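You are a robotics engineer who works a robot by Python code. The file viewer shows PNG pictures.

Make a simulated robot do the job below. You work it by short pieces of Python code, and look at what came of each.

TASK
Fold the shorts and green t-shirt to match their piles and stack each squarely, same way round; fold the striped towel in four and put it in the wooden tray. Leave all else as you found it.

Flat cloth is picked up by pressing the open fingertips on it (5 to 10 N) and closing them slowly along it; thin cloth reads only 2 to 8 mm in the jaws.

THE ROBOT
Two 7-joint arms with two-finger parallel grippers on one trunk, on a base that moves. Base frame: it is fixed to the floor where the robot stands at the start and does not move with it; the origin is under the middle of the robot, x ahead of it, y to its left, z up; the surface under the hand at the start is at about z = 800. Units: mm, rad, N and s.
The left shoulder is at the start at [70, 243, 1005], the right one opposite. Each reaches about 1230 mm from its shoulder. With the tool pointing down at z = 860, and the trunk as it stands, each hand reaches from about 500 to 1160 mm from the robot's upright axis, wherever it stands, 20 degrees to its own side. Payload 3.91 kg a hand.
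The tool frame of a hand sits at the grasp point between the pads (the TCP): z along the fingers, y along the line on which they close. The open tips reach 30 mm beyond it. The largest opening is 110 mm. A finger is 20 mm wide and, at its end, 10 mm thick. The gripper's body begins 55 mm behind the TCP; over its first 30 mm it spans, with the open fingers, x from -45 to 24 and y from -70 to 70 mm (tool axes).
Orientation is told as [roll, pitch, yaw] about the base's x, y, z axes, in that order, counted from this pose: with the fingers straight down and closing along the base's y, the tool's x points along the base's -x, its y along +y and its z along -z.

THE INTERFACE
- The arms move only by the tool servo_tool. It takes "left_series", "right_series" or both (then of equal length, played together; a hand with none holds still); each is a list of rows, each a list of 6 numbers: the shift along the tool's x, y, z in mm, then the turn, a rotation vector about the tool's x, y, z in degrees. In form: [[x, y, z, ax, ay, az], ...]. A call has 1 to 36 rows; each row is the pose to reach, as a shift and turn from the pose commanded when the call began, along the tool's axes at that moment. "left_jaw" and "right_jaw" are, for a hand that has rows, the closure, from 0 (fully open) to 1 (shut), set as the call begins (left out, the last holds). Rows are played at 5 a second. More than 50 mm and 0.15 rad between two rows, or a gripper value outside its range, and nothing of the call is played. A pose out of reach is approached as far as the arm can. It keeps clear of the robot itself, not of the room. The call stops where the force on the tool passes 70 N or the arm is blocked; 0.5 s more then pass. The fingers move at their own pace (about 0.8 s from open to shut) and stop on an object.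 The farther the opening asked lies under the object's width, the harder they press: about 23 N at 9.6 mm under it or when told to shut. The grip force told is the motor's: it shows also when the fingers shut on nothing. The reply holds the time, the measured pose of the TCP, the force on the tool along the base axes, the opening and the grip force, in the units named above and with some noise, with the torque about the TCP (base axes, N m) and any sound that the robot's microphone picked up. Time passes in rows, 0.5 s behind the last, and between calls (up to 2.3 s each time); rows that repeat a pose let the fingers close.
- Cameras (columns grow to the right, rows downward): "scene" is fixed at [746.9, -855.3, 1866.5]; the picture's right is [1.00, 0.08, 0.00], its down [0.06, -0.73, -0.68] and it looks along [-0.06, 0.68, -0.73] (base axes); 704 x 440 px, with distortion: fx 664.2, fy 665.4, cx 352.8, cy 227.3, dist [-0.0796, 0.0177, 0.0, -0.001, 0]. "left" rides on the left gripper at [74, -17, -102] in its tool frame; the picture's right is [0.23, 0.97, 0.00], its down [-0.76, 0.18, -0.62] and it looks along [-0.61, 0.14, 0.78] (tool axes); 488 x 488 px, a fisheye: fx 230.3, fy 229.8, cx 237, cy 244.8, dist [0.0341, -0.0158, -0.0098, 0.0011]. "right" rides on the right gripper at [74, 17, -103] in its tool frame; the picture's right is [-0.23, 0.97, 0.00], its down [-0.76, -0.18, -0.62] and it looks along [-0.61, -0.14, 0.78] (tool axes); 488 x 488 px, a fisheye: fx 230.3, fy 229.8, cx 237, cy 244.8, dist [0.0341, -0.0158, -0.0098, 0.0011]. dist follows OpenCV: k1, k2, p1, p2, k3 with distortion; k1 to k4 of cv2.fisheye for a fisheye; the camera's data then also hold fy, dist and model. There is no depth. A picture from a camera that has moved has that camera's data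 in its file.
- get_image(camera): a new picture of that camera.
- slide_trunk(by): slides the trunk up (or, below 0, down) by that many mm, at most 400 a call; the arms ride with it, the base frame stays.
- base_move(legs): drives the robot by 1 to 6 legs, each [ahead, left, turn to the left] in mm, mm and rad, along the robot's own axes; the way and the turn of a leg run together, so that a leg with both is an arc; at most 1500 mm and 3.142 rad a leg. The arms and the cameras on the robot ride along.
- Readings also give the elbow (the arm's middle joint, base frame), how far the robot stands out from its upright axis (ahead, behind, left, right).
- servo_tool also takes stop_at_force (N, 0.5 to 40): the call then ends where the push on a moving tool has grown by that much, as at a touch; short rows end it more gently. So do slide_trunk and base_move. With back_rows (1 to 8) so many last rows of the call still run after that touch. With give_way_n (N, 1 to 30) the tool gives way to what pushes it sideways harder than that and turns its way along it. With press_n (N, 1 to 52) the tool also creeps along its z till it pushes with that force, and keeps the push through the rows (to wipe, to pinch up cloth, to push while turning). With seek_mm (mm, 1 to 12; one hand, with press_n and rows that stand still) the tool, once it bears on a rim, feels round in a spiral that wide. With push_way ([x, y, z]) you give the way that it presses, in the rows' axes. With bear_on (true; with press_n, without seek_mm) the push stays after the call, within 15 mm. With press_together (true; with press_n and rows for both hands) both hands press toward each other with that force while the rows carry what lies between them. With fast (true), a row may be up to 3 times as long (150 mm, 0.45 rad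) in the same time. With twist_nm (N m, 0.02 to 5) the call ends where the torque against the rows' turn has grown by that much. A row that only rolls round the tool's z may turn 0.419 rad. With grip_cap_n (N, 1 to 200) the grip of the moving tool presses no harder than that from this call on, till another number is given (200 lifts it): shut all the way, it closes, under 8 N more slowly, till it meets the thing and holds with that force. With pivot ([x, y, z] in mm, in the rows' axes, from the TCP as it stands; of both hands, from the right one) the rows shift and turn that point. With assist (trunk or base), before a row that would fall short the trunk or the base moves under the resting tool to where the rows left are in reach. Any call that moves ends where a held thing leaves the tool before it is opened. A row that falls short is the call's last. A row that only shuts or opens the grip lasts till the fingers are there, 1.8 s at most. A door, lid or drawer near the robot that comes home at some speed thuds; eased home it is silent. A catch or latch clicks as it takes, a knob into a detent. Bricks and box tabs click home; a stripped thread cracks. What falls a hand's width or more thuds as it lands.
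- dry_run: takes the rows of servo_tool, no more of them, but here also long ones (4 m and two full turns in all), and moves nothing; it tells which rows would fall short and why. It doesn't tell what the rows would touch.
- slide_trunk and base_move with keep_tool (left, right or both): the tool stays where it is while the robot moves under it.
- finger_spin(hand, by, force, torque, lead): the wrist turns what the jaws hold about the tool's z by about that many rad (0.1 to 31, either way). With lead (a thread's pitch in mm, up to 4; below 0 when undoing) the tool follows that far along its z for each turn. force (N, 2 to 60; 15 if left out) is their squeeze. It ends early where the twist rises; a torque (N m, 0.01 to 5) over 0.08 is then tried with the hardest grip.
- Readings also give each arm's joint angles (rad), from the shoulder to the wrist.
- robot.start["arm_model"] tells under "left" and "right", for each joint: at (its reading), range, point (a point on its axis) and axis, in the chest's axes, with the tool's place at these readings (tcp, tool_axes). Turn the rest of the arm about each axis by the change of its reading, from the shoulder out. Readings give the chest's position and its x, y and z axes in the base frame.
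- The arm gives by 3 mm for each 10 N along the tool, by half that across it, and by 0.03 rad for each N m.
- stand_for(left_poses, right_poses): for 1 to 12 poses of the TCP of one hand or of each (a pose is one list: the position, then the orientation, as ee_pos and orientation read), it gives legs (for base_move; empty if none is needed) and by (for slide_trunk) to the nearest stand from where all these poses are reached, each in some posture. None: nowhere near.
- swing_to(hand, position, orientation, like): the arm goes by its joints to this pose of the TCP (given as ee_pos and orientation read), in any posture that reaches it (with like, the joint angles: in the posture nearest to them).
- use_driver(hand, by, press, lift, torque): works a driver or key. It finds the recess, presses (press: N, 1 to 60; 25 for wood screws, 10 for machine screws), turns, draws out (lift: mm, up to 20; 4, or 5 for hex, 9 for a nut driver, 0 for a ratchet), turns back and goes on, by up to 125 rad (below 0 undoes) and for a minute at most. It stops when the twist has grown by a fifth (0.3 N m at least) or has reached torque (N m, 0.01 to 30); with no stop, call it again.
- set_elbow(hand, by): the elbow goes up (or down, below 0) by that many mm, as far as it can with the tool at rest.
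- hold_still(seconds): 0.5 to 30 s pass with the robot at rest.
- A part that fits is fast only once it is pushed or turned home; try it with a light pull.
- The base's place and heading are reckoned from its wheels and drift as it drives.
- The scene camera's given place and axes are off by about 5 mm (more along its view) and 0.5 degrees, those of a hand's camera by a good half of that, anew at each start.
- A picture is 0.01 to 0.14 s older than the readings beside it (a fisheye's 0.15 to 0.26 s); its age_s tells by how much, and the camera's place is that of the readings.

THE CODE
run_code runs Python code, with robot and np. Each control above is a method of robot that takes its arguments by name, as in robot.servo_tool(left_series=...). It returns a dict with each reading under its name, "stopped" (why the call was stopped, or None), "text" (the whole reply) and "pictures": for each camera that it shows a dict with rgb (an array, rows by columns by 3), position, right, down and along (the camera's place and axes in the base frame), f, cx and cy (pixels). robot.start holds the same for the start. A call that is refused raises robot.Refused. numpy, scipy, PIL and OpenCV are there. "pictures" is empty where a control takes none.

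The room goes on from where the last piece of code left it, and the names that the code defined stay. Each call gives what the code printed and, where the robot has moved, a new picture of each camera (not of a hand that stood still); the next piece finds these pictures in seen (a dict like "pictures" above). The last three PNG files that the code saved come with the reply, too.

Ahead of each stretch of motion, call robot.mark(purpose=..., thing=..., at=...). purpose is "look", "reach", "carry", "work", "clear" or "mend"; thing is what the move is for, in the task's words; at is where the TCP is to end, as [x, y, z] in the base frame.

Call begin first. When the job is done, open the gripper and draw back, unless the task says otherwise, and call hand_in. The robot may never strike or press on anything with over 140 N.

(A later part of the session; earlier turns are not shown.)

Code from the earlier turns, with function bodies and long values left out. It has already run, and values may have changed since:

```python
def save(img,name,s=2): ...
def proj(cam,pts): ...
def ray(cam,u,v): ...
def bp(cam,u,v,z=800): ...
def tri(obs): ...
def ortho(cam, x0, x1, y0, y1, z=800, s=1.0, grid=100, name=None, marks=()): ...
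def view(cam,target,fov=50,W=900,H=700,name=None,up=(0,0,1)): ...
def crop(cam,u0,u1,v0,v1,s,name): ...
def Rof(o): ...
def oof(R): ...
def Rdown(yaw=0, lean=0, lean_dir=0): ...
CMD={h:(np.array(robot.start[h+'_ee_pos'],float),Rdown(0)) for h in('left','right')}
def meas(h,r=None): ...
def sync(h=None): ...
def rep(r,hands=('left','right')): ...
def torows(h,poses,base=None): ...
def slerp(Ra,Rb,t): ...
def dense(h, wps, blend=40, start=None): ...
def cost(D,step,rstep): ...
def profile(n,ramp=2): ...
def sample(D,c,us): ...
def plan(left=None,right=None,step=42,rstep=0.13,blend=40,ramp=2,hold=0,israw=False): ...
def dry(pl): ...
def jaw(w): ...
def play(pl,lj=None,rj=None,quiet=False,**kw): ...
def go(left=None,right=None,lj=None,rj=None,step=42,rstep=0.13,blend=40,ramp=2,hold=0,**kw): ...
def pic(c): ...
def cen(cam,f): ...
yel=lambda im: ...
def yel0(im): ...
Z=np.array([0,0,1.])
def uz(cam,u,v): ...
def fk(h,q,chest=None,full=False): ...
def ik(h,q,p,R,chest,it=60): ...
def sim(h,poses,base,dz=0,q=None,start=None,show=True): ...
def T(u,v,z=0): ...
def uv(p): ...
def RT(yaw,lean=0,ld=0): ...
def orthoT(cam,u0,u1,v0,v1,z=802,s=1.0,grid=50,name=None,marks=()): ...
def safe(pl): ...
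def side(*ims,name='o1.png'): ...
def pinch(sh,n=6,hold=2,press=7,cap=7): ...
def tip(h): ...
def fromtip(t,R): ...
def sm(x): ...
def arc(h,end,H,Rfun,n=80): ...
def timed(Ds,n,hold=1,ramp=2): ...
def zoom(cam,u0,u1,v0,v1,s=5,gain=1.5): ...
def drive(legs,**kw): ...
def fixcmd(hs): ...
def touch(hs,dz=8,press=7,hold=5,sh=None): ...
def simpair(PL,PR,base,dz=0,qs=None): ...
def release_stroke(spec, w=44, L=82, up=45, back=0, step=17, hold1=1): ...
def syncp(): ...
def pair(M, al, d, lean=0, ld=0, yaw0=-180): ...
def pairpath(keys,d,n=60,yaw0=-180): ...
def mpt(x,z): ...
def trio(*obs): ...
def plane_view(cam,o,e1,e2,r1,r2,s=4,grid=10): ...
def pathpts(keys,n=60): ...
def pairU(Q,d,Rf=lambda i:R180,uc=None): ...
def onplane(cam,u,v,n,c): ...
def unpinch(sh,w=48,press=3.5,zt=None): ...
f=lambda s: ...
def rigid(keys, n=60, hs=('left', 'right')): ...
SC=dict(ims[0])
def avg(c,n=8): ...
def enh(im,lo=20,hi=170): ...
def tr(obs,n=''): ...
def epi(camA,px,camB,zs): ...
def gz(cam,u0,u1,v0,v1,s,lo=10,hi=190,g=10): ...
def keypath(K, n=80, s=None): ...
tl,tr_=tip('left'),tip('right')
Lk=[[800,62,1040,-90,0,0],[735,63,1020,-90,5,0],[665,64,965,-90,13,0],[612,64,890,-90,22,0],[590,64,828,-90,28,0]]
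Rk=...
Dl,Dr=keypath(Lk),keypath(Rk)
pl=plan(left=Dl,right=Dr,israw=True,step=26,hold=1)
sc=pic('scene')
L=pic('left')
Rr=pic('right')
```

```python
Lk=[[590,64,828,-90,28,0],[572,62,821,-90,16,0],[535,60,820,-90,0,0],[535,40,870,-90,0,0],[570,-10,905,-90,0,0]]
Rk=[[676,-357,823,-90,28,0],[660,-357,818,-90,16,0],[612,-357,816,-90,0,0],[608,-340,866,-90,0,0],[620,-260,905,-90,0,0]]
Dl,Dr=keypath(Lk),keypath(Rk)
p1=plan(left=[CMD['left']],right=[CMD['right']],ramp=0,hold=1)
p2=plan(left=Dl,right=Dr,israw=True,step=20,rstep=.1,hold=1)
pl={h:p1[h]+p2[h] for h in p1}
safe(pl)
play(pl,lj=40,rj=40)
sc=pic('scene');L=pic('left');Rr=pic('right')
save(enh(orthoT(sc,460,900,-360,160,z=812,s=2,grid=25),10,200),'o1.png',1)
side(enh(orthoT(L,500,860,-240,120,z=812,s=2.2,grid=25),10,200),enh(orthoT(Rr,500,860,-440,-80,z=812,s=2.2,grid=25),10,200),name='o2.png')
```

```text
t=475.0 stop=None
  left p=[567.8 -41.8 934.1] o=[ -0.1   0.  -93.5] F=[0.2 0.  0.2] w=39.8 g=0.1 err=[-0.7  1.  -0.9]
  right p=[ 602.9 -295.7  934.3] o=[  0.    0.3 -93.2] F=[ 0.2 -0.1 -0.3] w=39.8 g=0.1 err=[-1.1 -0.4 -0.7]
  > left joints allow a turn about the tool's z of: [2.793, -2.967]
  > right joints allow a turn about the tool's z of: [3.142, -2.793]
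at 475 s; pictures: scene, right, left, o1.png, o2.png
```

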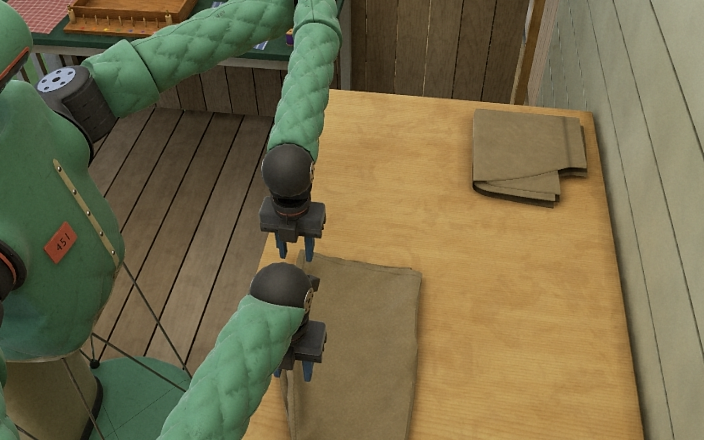

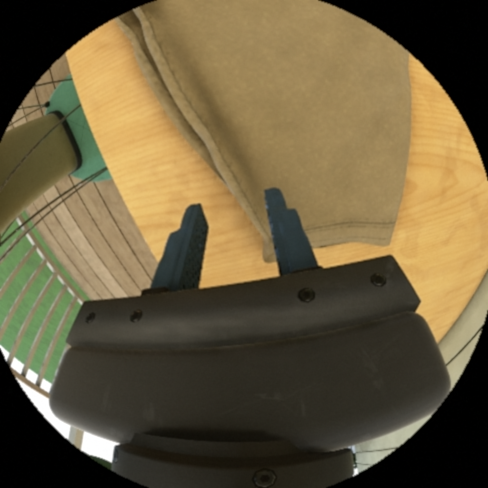

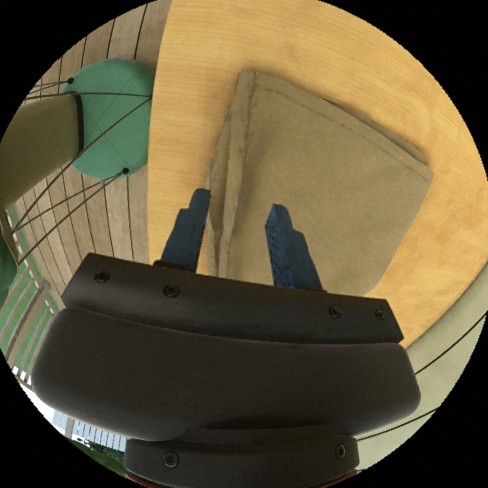

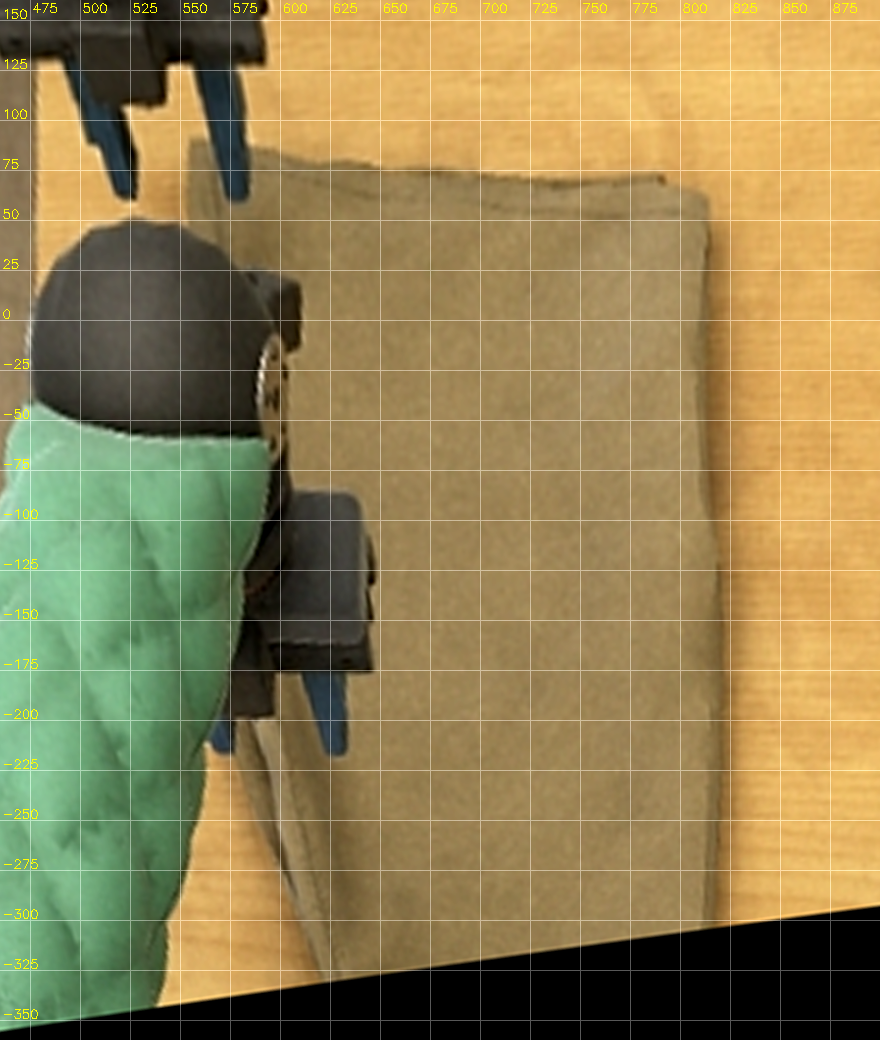

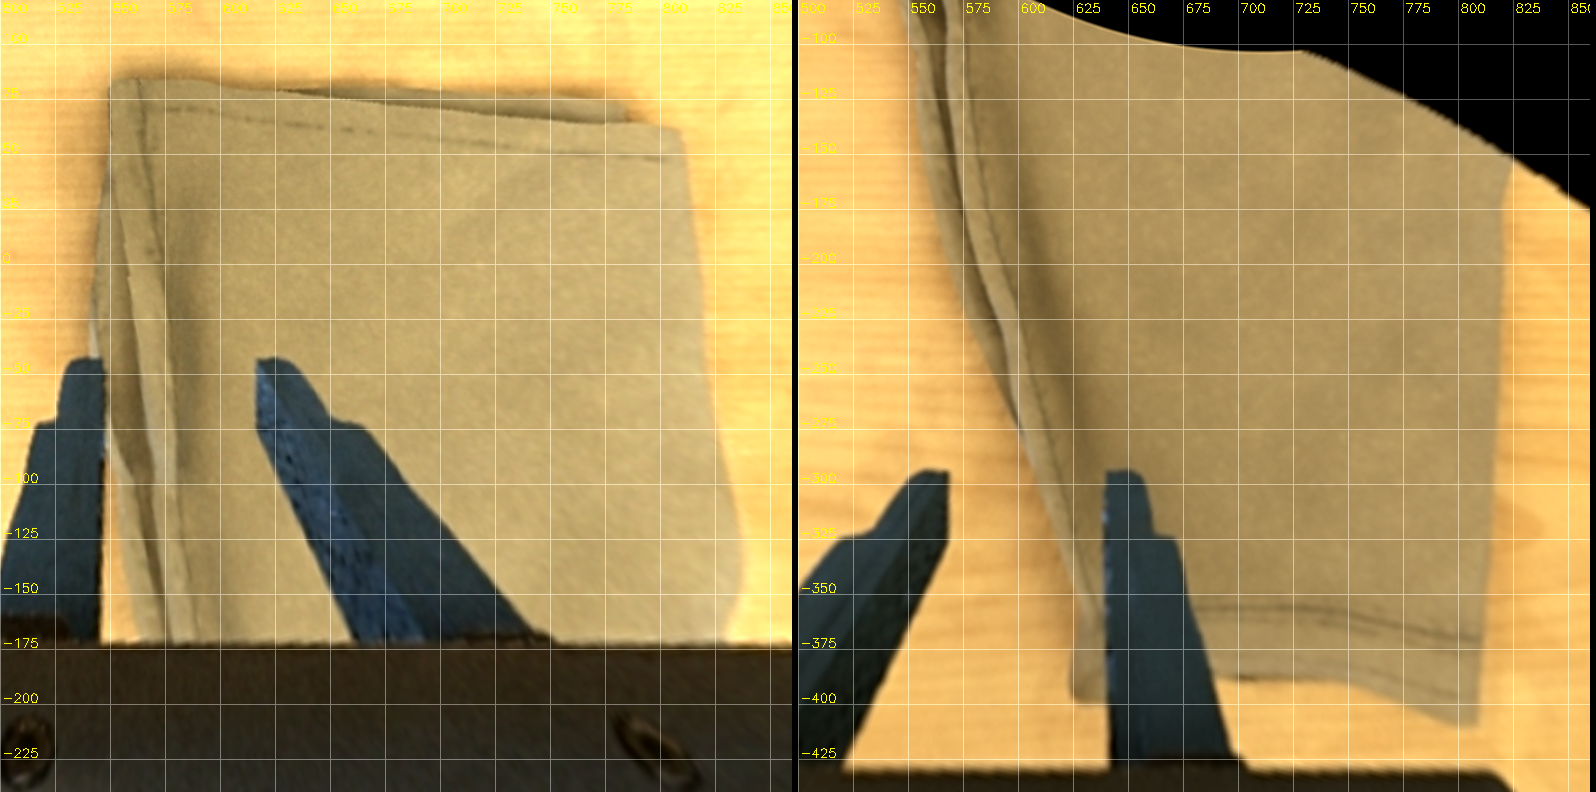

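```python
Lk=[[570,-10,905,-90,0,0],[700,-20,900,-125,0,0],[785,-80,880,-162,0,0],[798,-131,852,-180,0,0]]
Rk=[[620,-260,905,-90,0,0],[590,-235,900,-125,8,0],[566,-175,884,-162,17,0],[561,-123,858,-180,22,0]]
Dl,Dr=keypath(Lk),keypath(Rk)
pl=plan(left=Dl,right=Dr,israw=True,step=30,rstep=.13,hold=1)
print(min(np.linalg.norm(a[0]-b[0]) for a,b in zip(pl['left'],pl['right'])))
safe(pl)
robot.mark(purpose='reach',thing='shorts',at=list(map(float,T(680,-127,838))))
play(pl,lj=60,rj=60)
sc=pic('scene');L=pic('left');Rr=pic('right')
side(enh(orthoT(Rr,500,680,-230,-20,z=815,s=3.8,grid=20),10,200),enh(orthoT(L,700,880,-230,-20,z=812,s=3.8,grid=20),10,200),name='o2.png')
print(uv(Rr['position']),Rr['position'][2],uv(L['position']),L['position'][2])
```

```text
240.28846257784744
t=479.0 stop=None
  left p=[ 788.6 -176.2  880.7] o=[-1.000e-01  1.000e-01  1.768e+02] F=[-0.1  0.   0.1] w=59.6 g=0.0 err=[-0.5  0.5 -1.3]
  right p=[ 541.1 -154.6  884.5] o=[ -0.2  22.  176.9] F=[-0.4 -0.3 -0.9] w=59.6 g=0.0 err=[-0.7 -0.2 -1.3]
  > left joints allow a turn about the tool's z of: [1.047, -4.887]
  > right joints allow a turn about the tool's z of: [1.222, -5.411]
[ 578.47772747 -141.03435332] 1007.1 [ 870.0649293  -113.30343683] 982.9
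at 479 s; pictures: scene, right, left, o2.png
```

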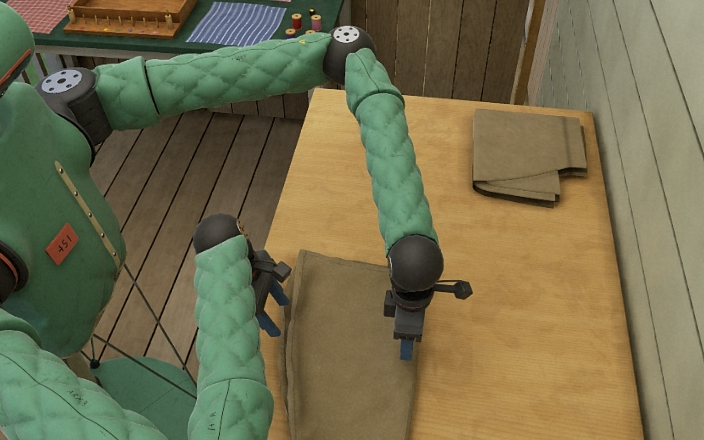

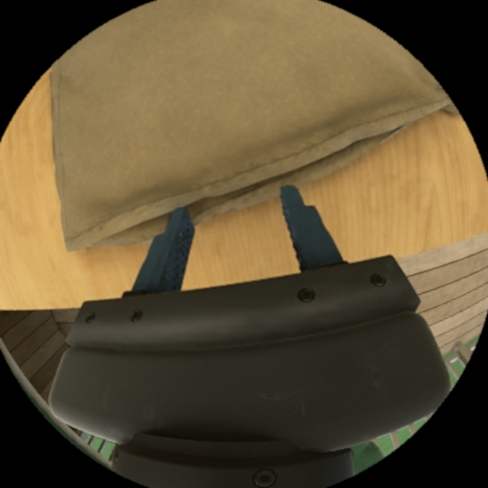

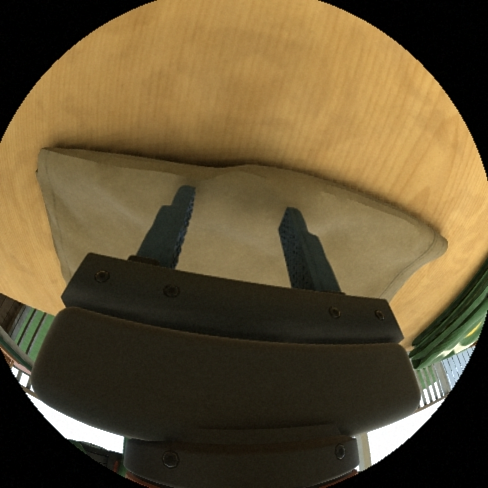

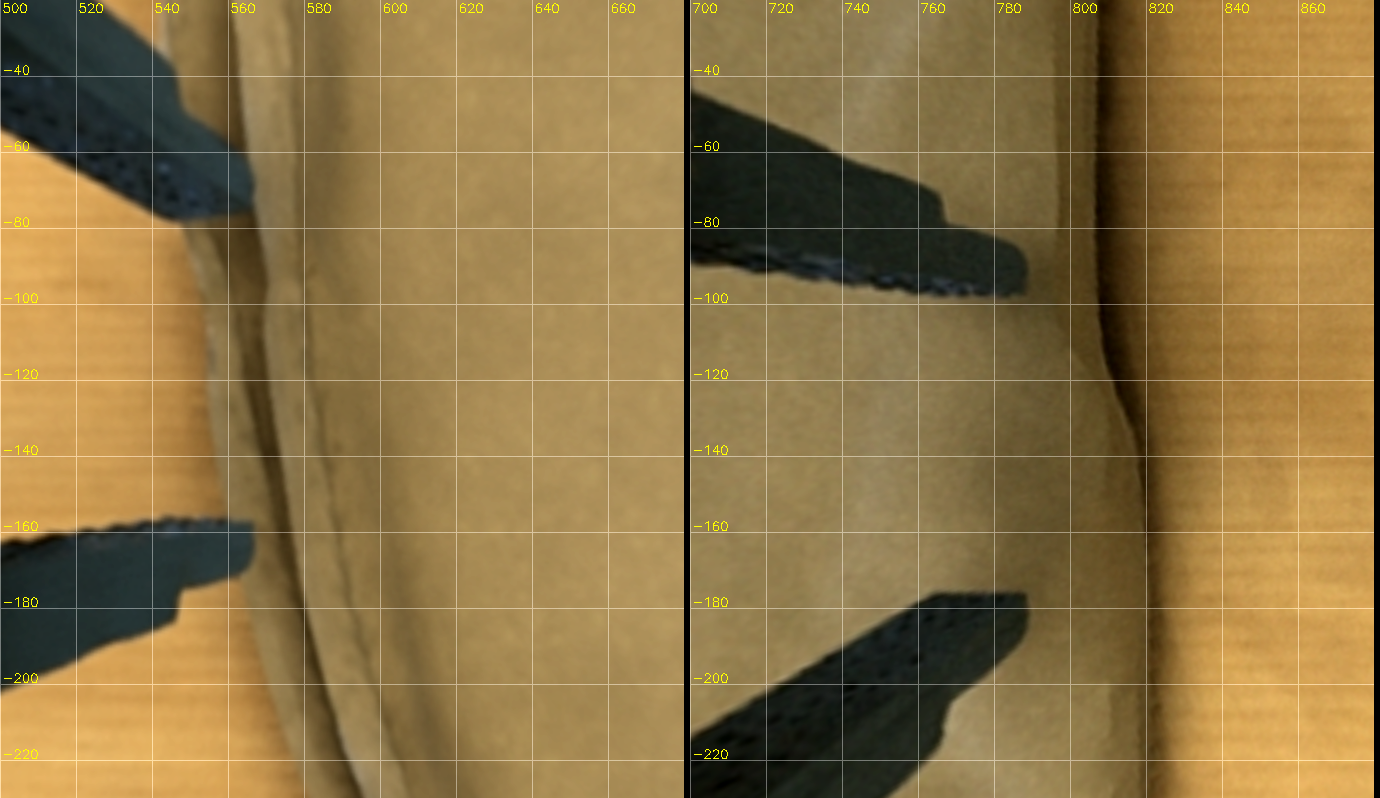

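```python
Rr_=RT(-174,22,6);Rl=RT(-180)
go(left=[fromtip(T(794,-131,824),Rl)],right=[fromtip(T(568,-123,822),Rr_)],step=16,ramp=1,quiet=True)
pl={h:[(CMD[h][0]-Z*13*min(1,(i+1)/2),CMD[h][1]) for i in range(7)] for h in CMD}
r=play(pl,press_n=9)
L=pic('left');Rr=pic('right')
side(enh(zoom(L,110,380,90,290,3,1),10,200),enh(zoom(Rr,110,380,90,290,3,1),10,200),name='o1.png')
print(uv(tip('left')),tip('left')[2],uv(tip('right')),tip('right')[2])
```

```text
t=482.0 stop=None
  left p=[ 784.5 -176.1  835. ] o=[0.000e+00 1.000e-01 1.768e+02] F=[0.7 0.8 8.6] w=59.4 g=0.1 err=[-0.6  0.4 -6. ]
  right p=[ 550.2 -156.3  832.8] o=[-1.000e-01  2.230e+01 -1.773e+02] F=[-1.6 -2.2  9.8] w=59.6 g=0.2 err=[ 1.4 -0.3 -4. ]
  > left joints allow a turn about the tool's z of: [1.047, -4.887]
  > right joints allow a turn about the tool's z of: [1.571, -5.411]
[ 793.33618028 -130.64901476] 805.0 [ 569.46155869 -123.19438676] 804.9844843629963
at 482 s; pictures: scene, right, left, o1.png
```

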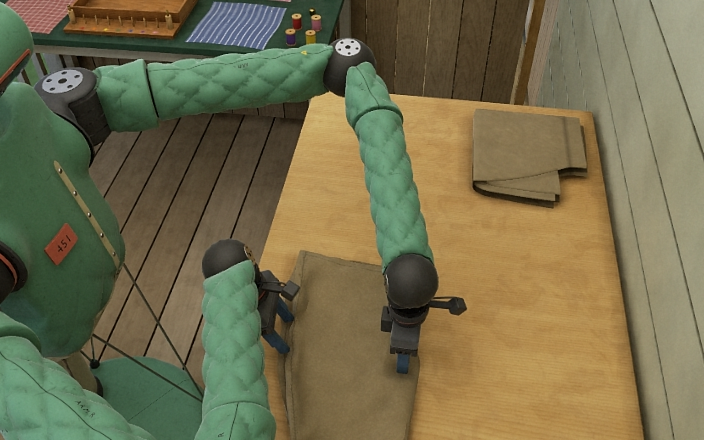

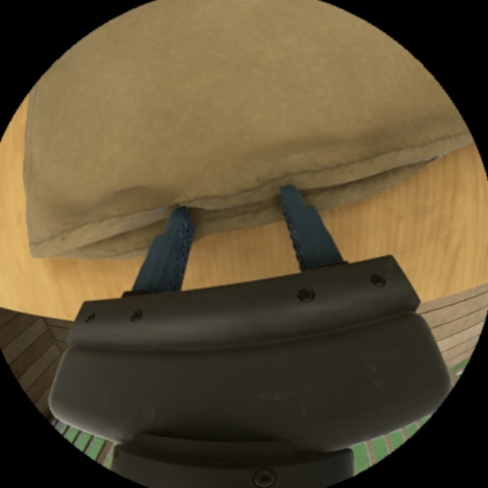

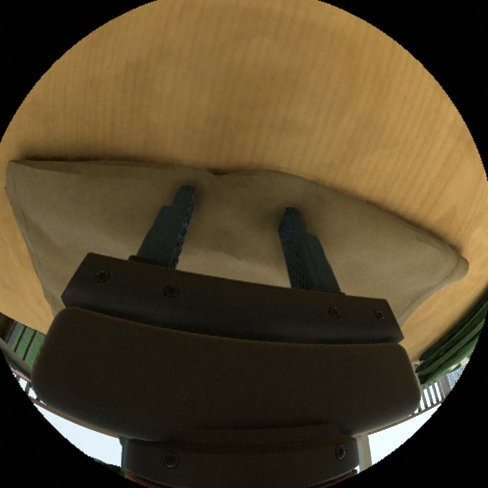

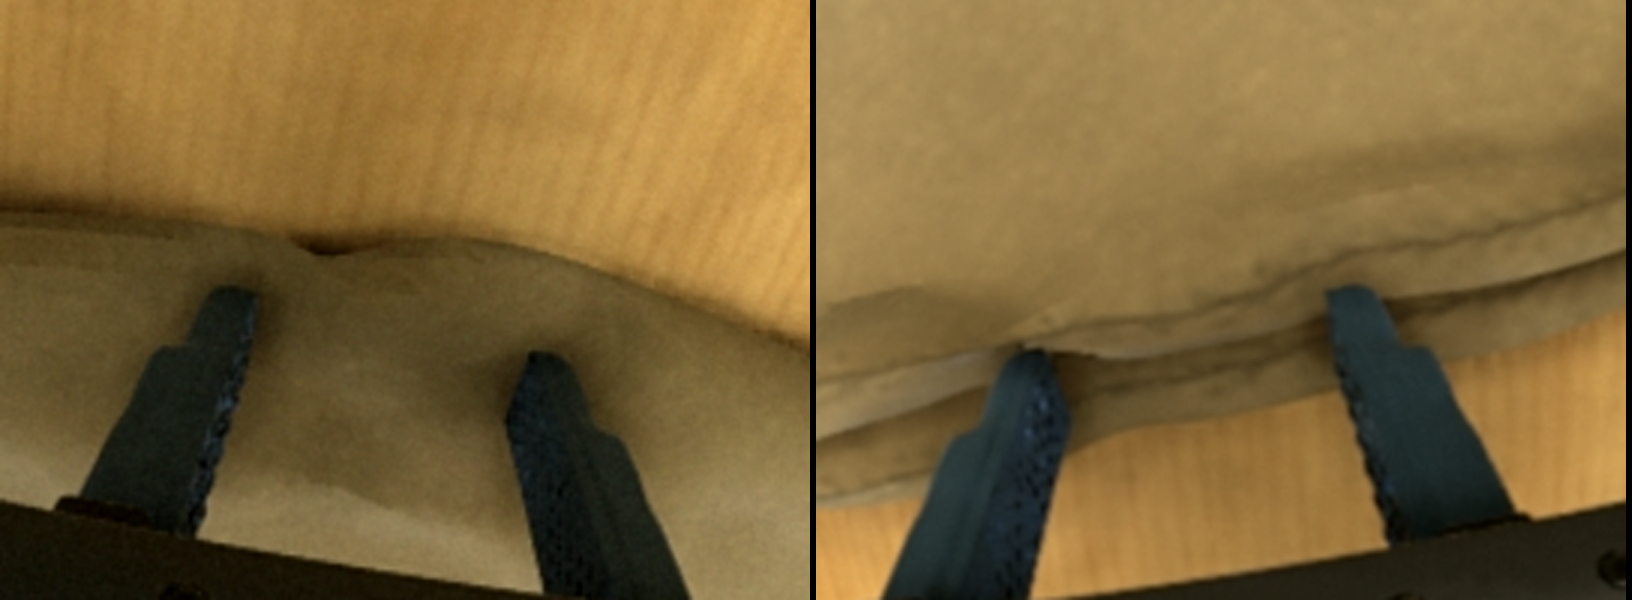

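```python
robot.mark(purpose='work',thing='shorts',at=list(map(float,T(680,-127,885))))
r=play({h:[CMD[h]]*14 for h in CMD},lj=18,rj=18,press_n=9,grip_cap_n=7)
r=play({h:[CMD[h]]*5 for h in CMD},lj=0,rj=0,press_n=9,grip_cap_n=200)
fixcmd(['left','right'])
pl=plan(left=[(CMD['left'][0]+Z*55,CMD['left'][1])],right=[(CMD['right'][0]+Z*55,CMD['right'][1])],step=14,ramp=3,hold=1)
play(pl)
sc=pic('scene');L=pic('left');Rr=pic('right')
side(enh(zoom(L,30,460,90,330,1.9,1),10,200),enh(zoom(Rr,30,460,40,330,1.9,1),10,200),name='o1.png')
```

```text
t=489.2 stop=None
  left p=[ 784.6 -176.5  835.1] o=[ 1.000e-01 -1.000e-01  1.766e+02] F=[-1.3 -0.9  9.1] w=20.7 g=4.0 err=[ 0.1 -0.4  0.1]
  right p=[ 550.6 -156.3  832.8] o=[  -0.3   22.4 -177.2] F=[ 0.5 -1.7  9.9] w=19.0 g=1.6 err=[0.4 0.  0. ]
  > left joints allow a turn about the tool's z of: [1.047, -4.887]
  > right joints allow a turn about the tool's z of: [1.571, -5.411]
t=490.8 stop=None
  left p=[ 784.5 -176.4  836.6] o=[-1.000e-01 -3.000e-01  1.767e+02] F=[-2.2  1.2 10. ] w=12.0 g=20.6 err=[-0.1  0.1  1.5]
  right p=[ 550.6 -157.   833.3] o=[ 1.000e-01  2.230e+01 -1.773e+02] F=[ 1.6 -1.4  7.8] w=7.8 g=13.6 err=[ 0.  -0.7  0.5]
  > left joints allow a turn about the tool's z of: [1.047, -4.887]
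  > right joints allow a turn about the tool's z of: [1.571, -5.411]
t=492.6 stop=None
  left p=[ 784.4 -176.   888.6] o=[ -0.2  -0.3 176.6] F=[-0.3 -0.2 -0.7] w=7.1 g=20.8 err=[-0.1  0.4  0. ]
  right p=[ 550.7 -156.5  885.2] o=[-1.000e-01  2.190e+01 -1.772e+02] F=[ 0.4 -0.1 -1.6] w=6.2 g=9.7 err=[-0.6  0.5 -1.2]
  > left joints allow a turn about the tool's z of: [1.047, -4.887]
  > right joints allow a turn about the tool's z of: [1.396, -5.236]
at 493 s; pictures: scene, right, left, o1.png
```

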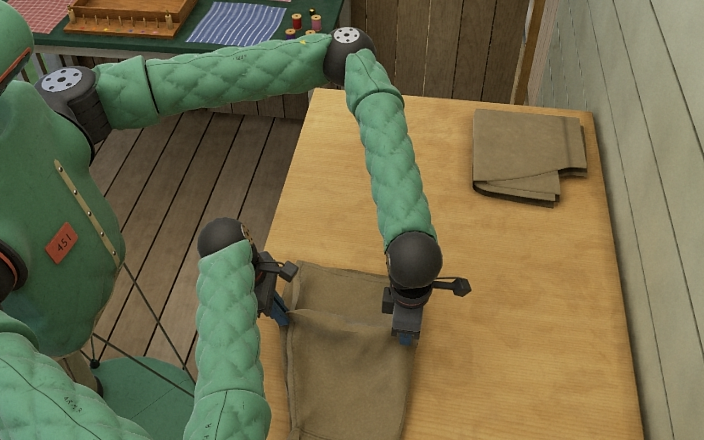

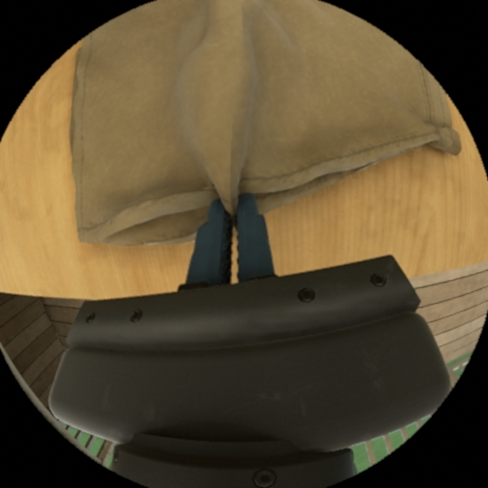

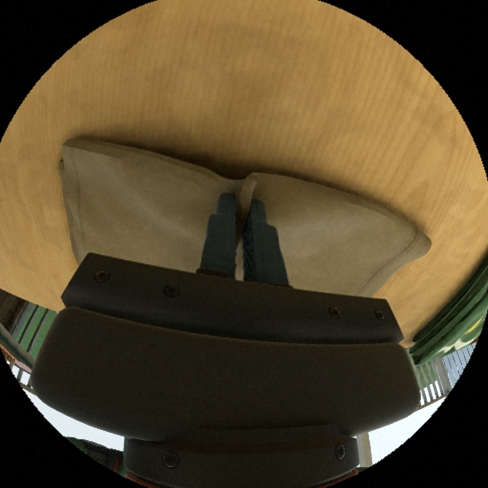

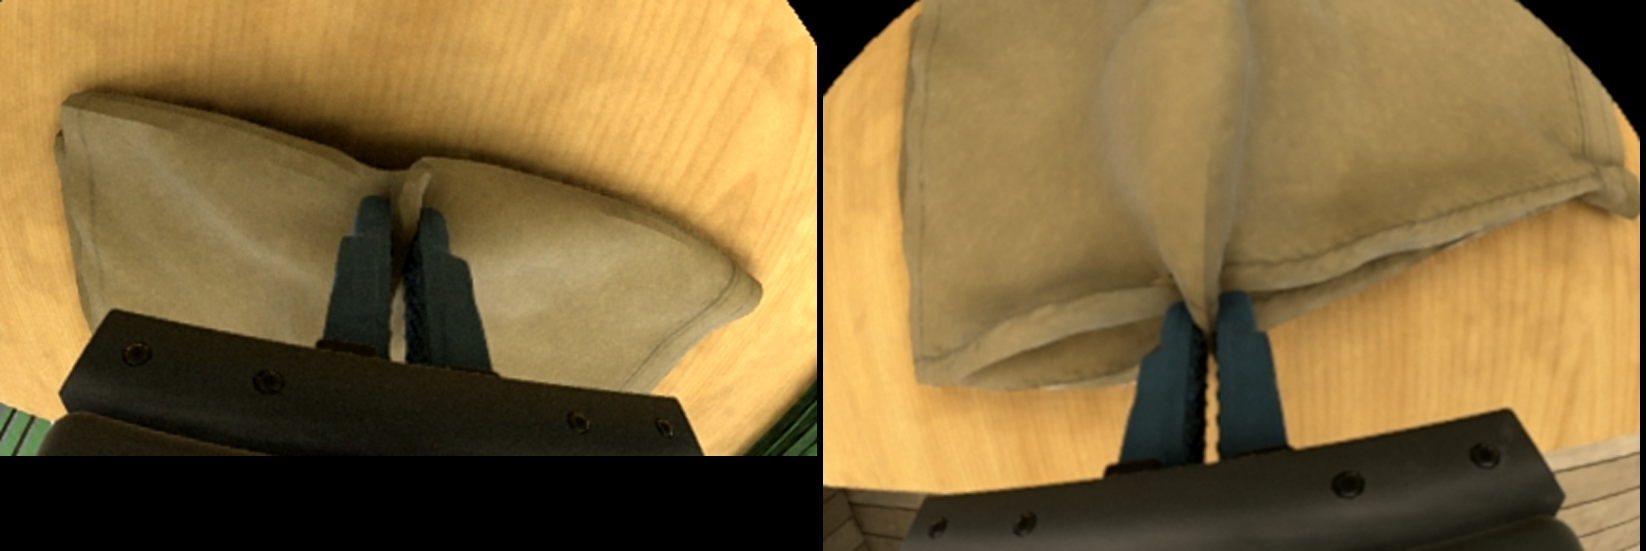

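```python
side(enh(zoom(sc,255,345,250,440,5,1),10,200),enh(zoom(Rr,140,340,150,280,5,1),10,200),name='o1.png')
```

```text
at 493 s; pictures: o1.png
```

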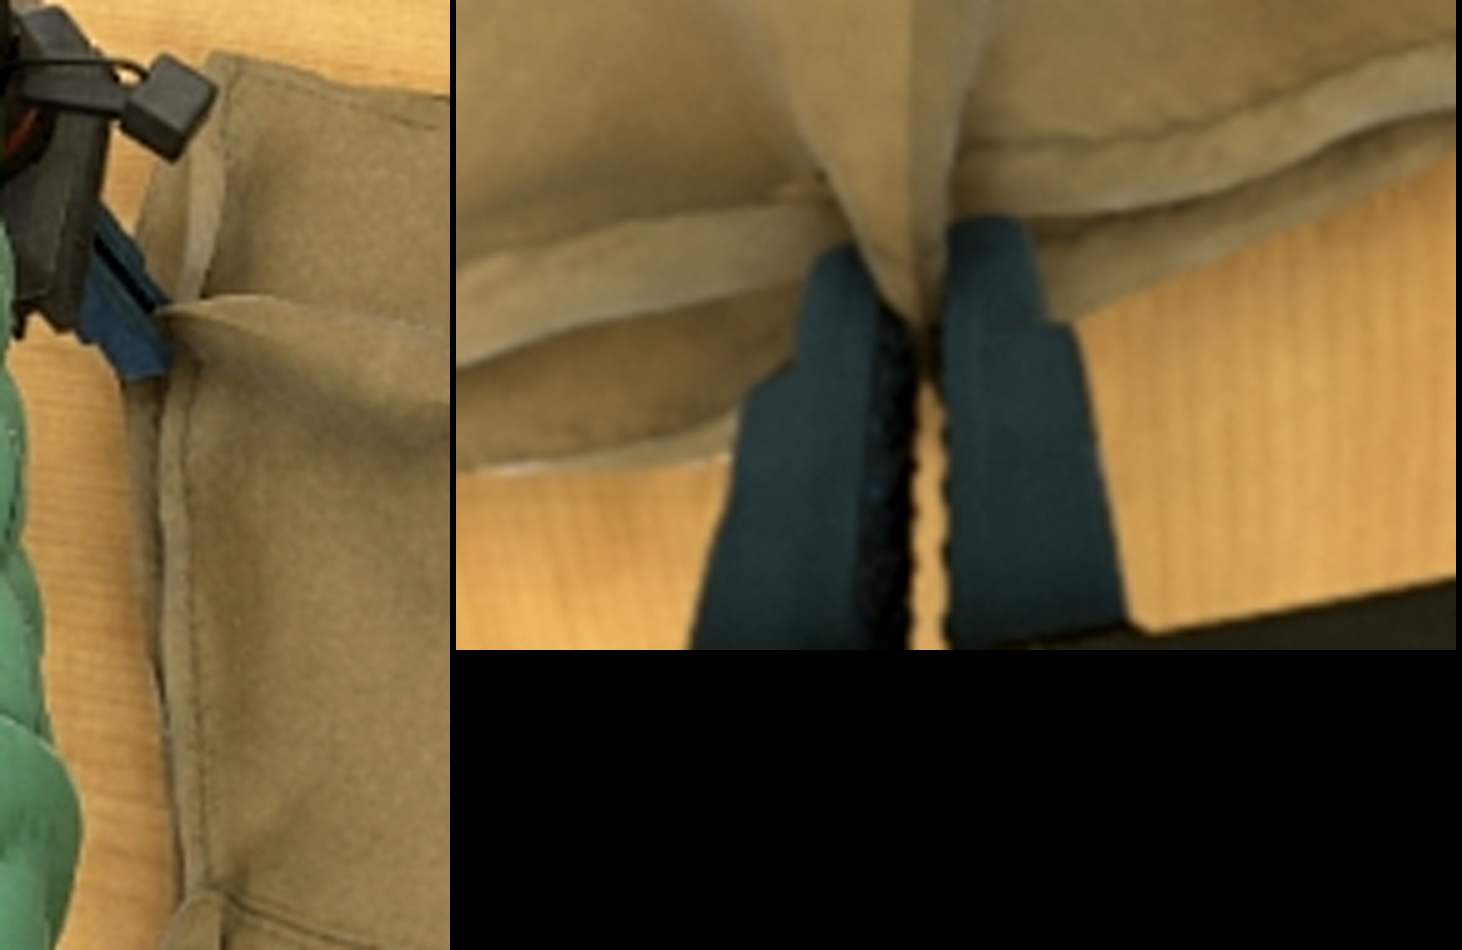

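```python
D=rigid([(T(690,-127,1000),0),(T(740,-115,1095),22),(T(880,-80,1125),90)])
pl=plan(**D,israw=True,step=30,rstep=.1,hold=1)
safe(pl)
robot.mark(purpose='carry',thing='shorts',at=list(map(float,T(880,-80,1155))))
play(pl)
sc=pic('scene');L=pic('left');Rr=pic('right')
save(enh(zoom(sc,380,600,130,350,4,1),10,200),'o1.png',1)
```

```text
t=498.1 stop=None
  left p=[ 884.3  -19.  1154.2] o=[ -0.2   0.1 -93.4] F=[ 0.1 -0.1 -1.5] w=6.2 g=18.1 err=[ 0.4  0.6 -0.8]
  right p=[ 864.1 -251.8 1150.3] o=[  0.   22.1 -87.1] F=[ 0.5  0.7 -0.7] w=5.0 g=23.2 err=[-0.4  0.9 -2.5]
  > left joints allow a turn about the tool's z of: [2.269, -4.014]
  > right joints allow a turn about the tool's z of: [3.84, -2.269]
at 498 s; pictures: scene, right, left, o1.png
```

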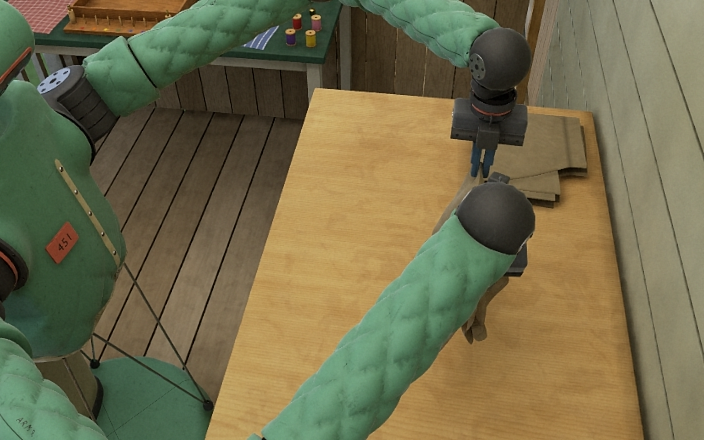

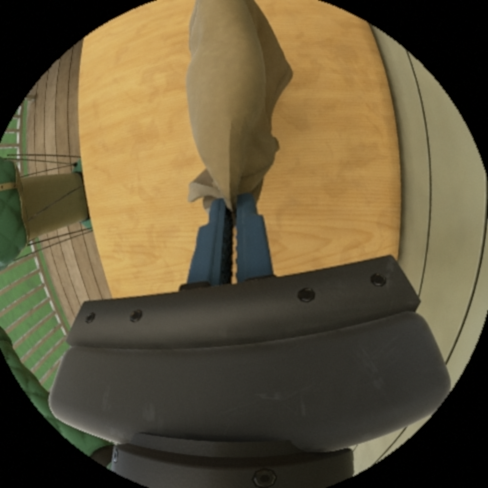

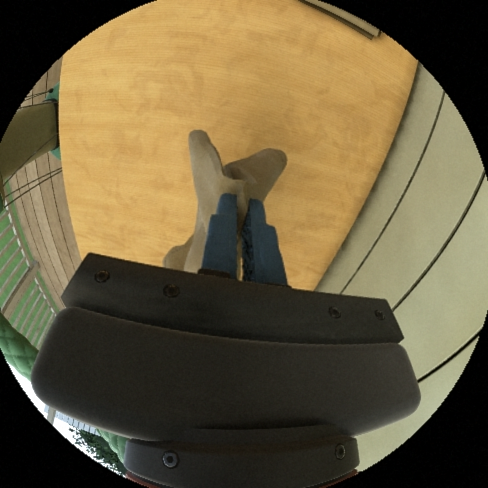

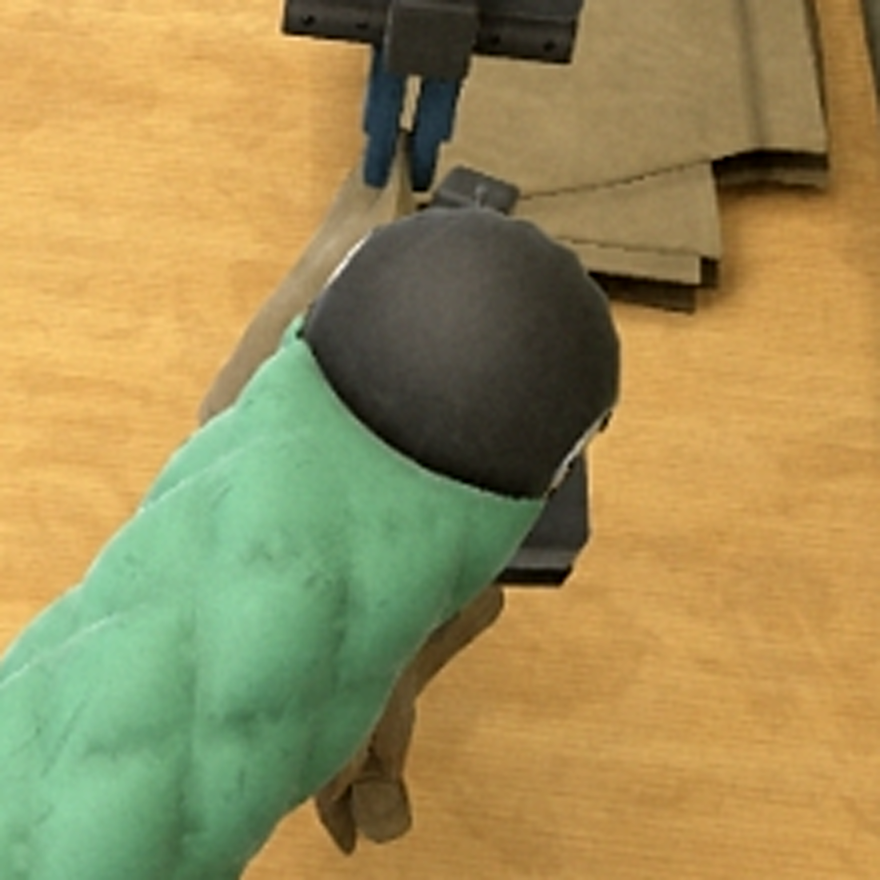

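```python
robot.mark(purpose='carry',thing='shorts',at=[965,400,1155])
r=drive([[84,528,-0.02]])
sc=avg('scene',3);L=pic('left');Rr=pic('right')
side(enh(orthoT(L,860,1280,260,700,z=840,s=1.9,grid=50),10,200),enh(orthoT(Rr,860,1280,260,700,z=840,s=1.9,grid=50),10,200),name='o2.png')
print(uv(tip('left')),uv(tip('right')),uv(Rr['position']),Rr['position'][2],uv(L['position']),L['position'][2])
```

```text
t=502.1 stop=None
  left p=[ 985.   486.1 1154. ] o=[ -0.2   0.1 -94.5] F=[ 0.  -0.2 -1.1] w=6.2 g=17.9 err=[0. 0. 0.]
  right p=[ 960.1  253.6 1150.2] o=[  0.   22.1 -88.2] F=[ 0.7  0.7 -0.5] w=5.0 g=23.0 err=[0. 0. 0.]
  base [133.2, 398.1, -0.025]
[955.26607803 542.05698311] [942.90143844 319.69618218] [957.6436301  337.78593477] 1273.0 [939.27359226 614.68763521] 1256.4
at 503 s; pictures: scene, right, left, o2.png
```

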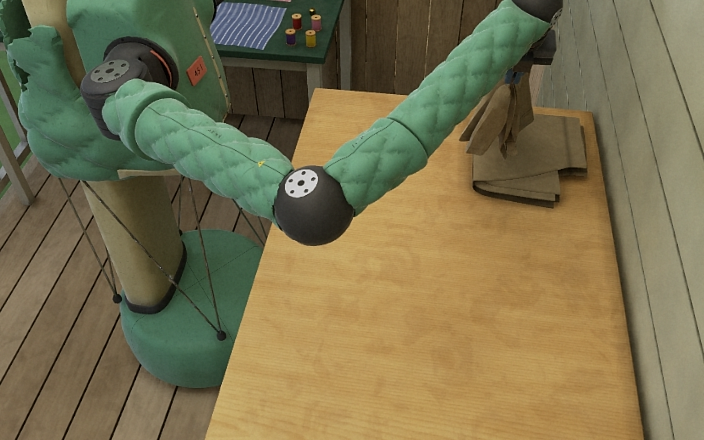

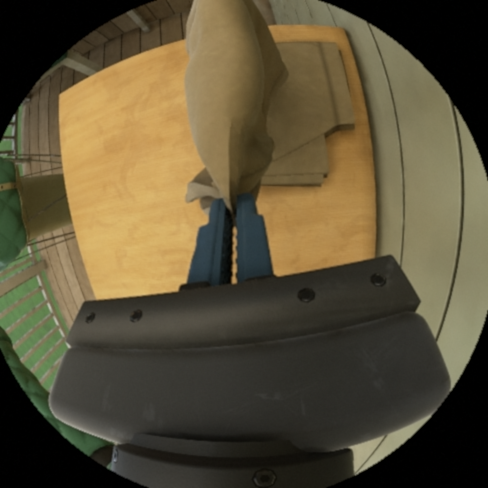

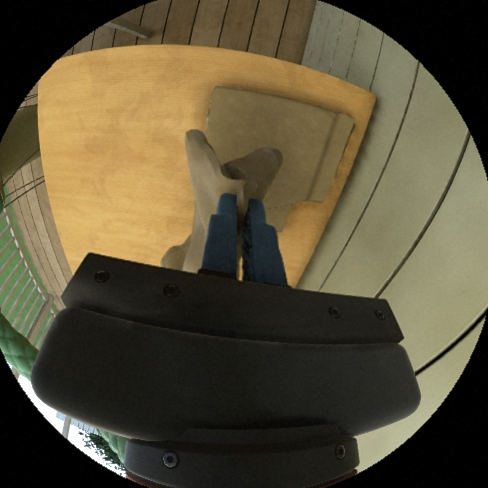

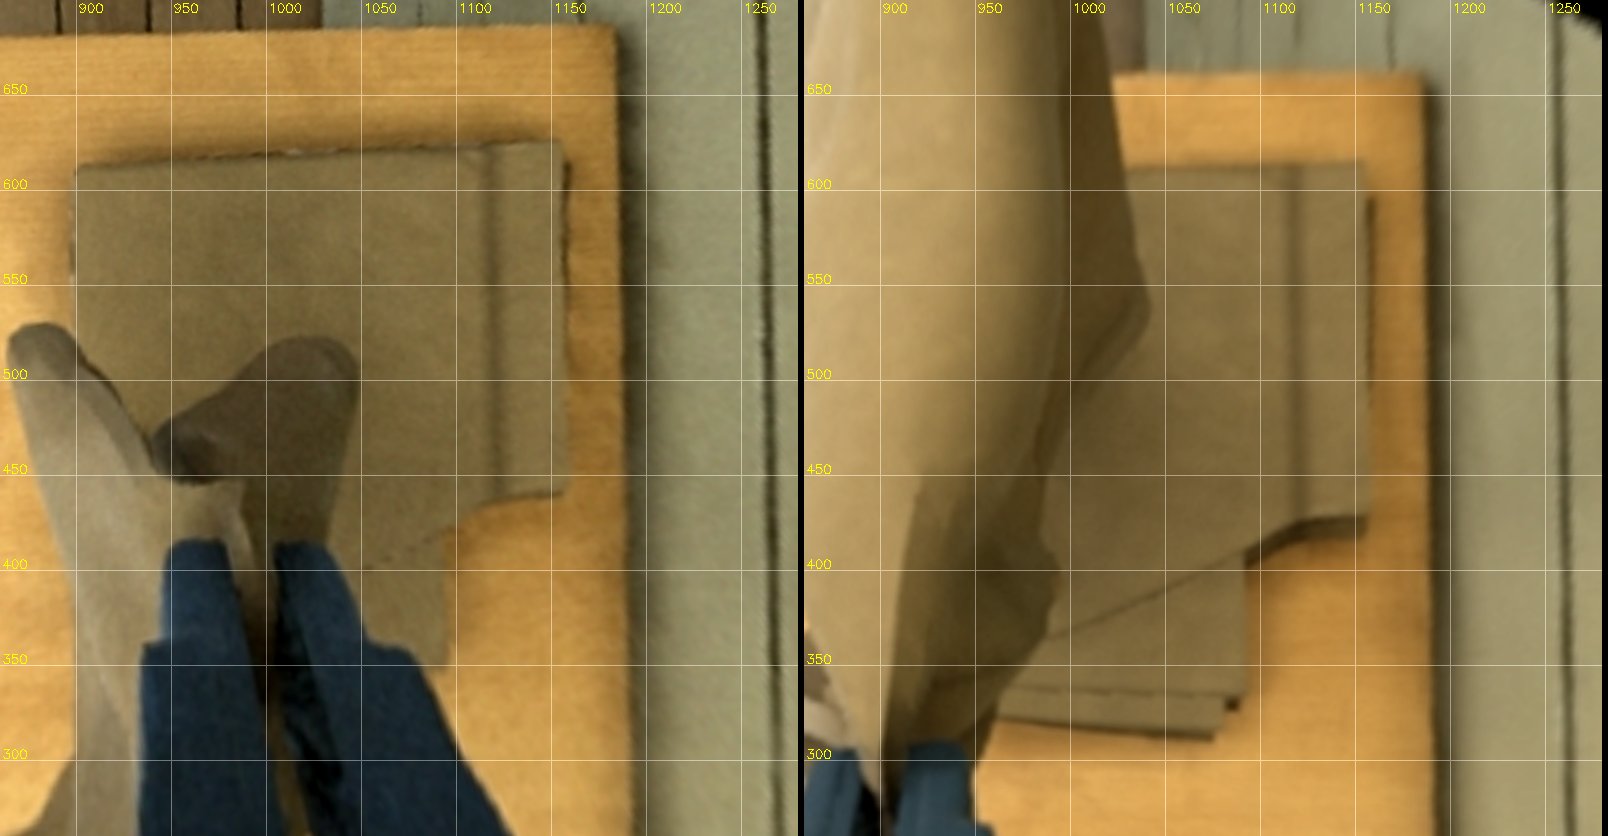

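```python
L=avg('left',4);Rr=avg('right',4)
side(gz(L,195,385,75,250,4.4),gz(Rr,250,390,20,200,4.4),name='o1.png')
side(gz(SC,462,600,100,215,8),name='o2.png')
```

```text
at 504 s; pictures: o1.png, o2.png
```

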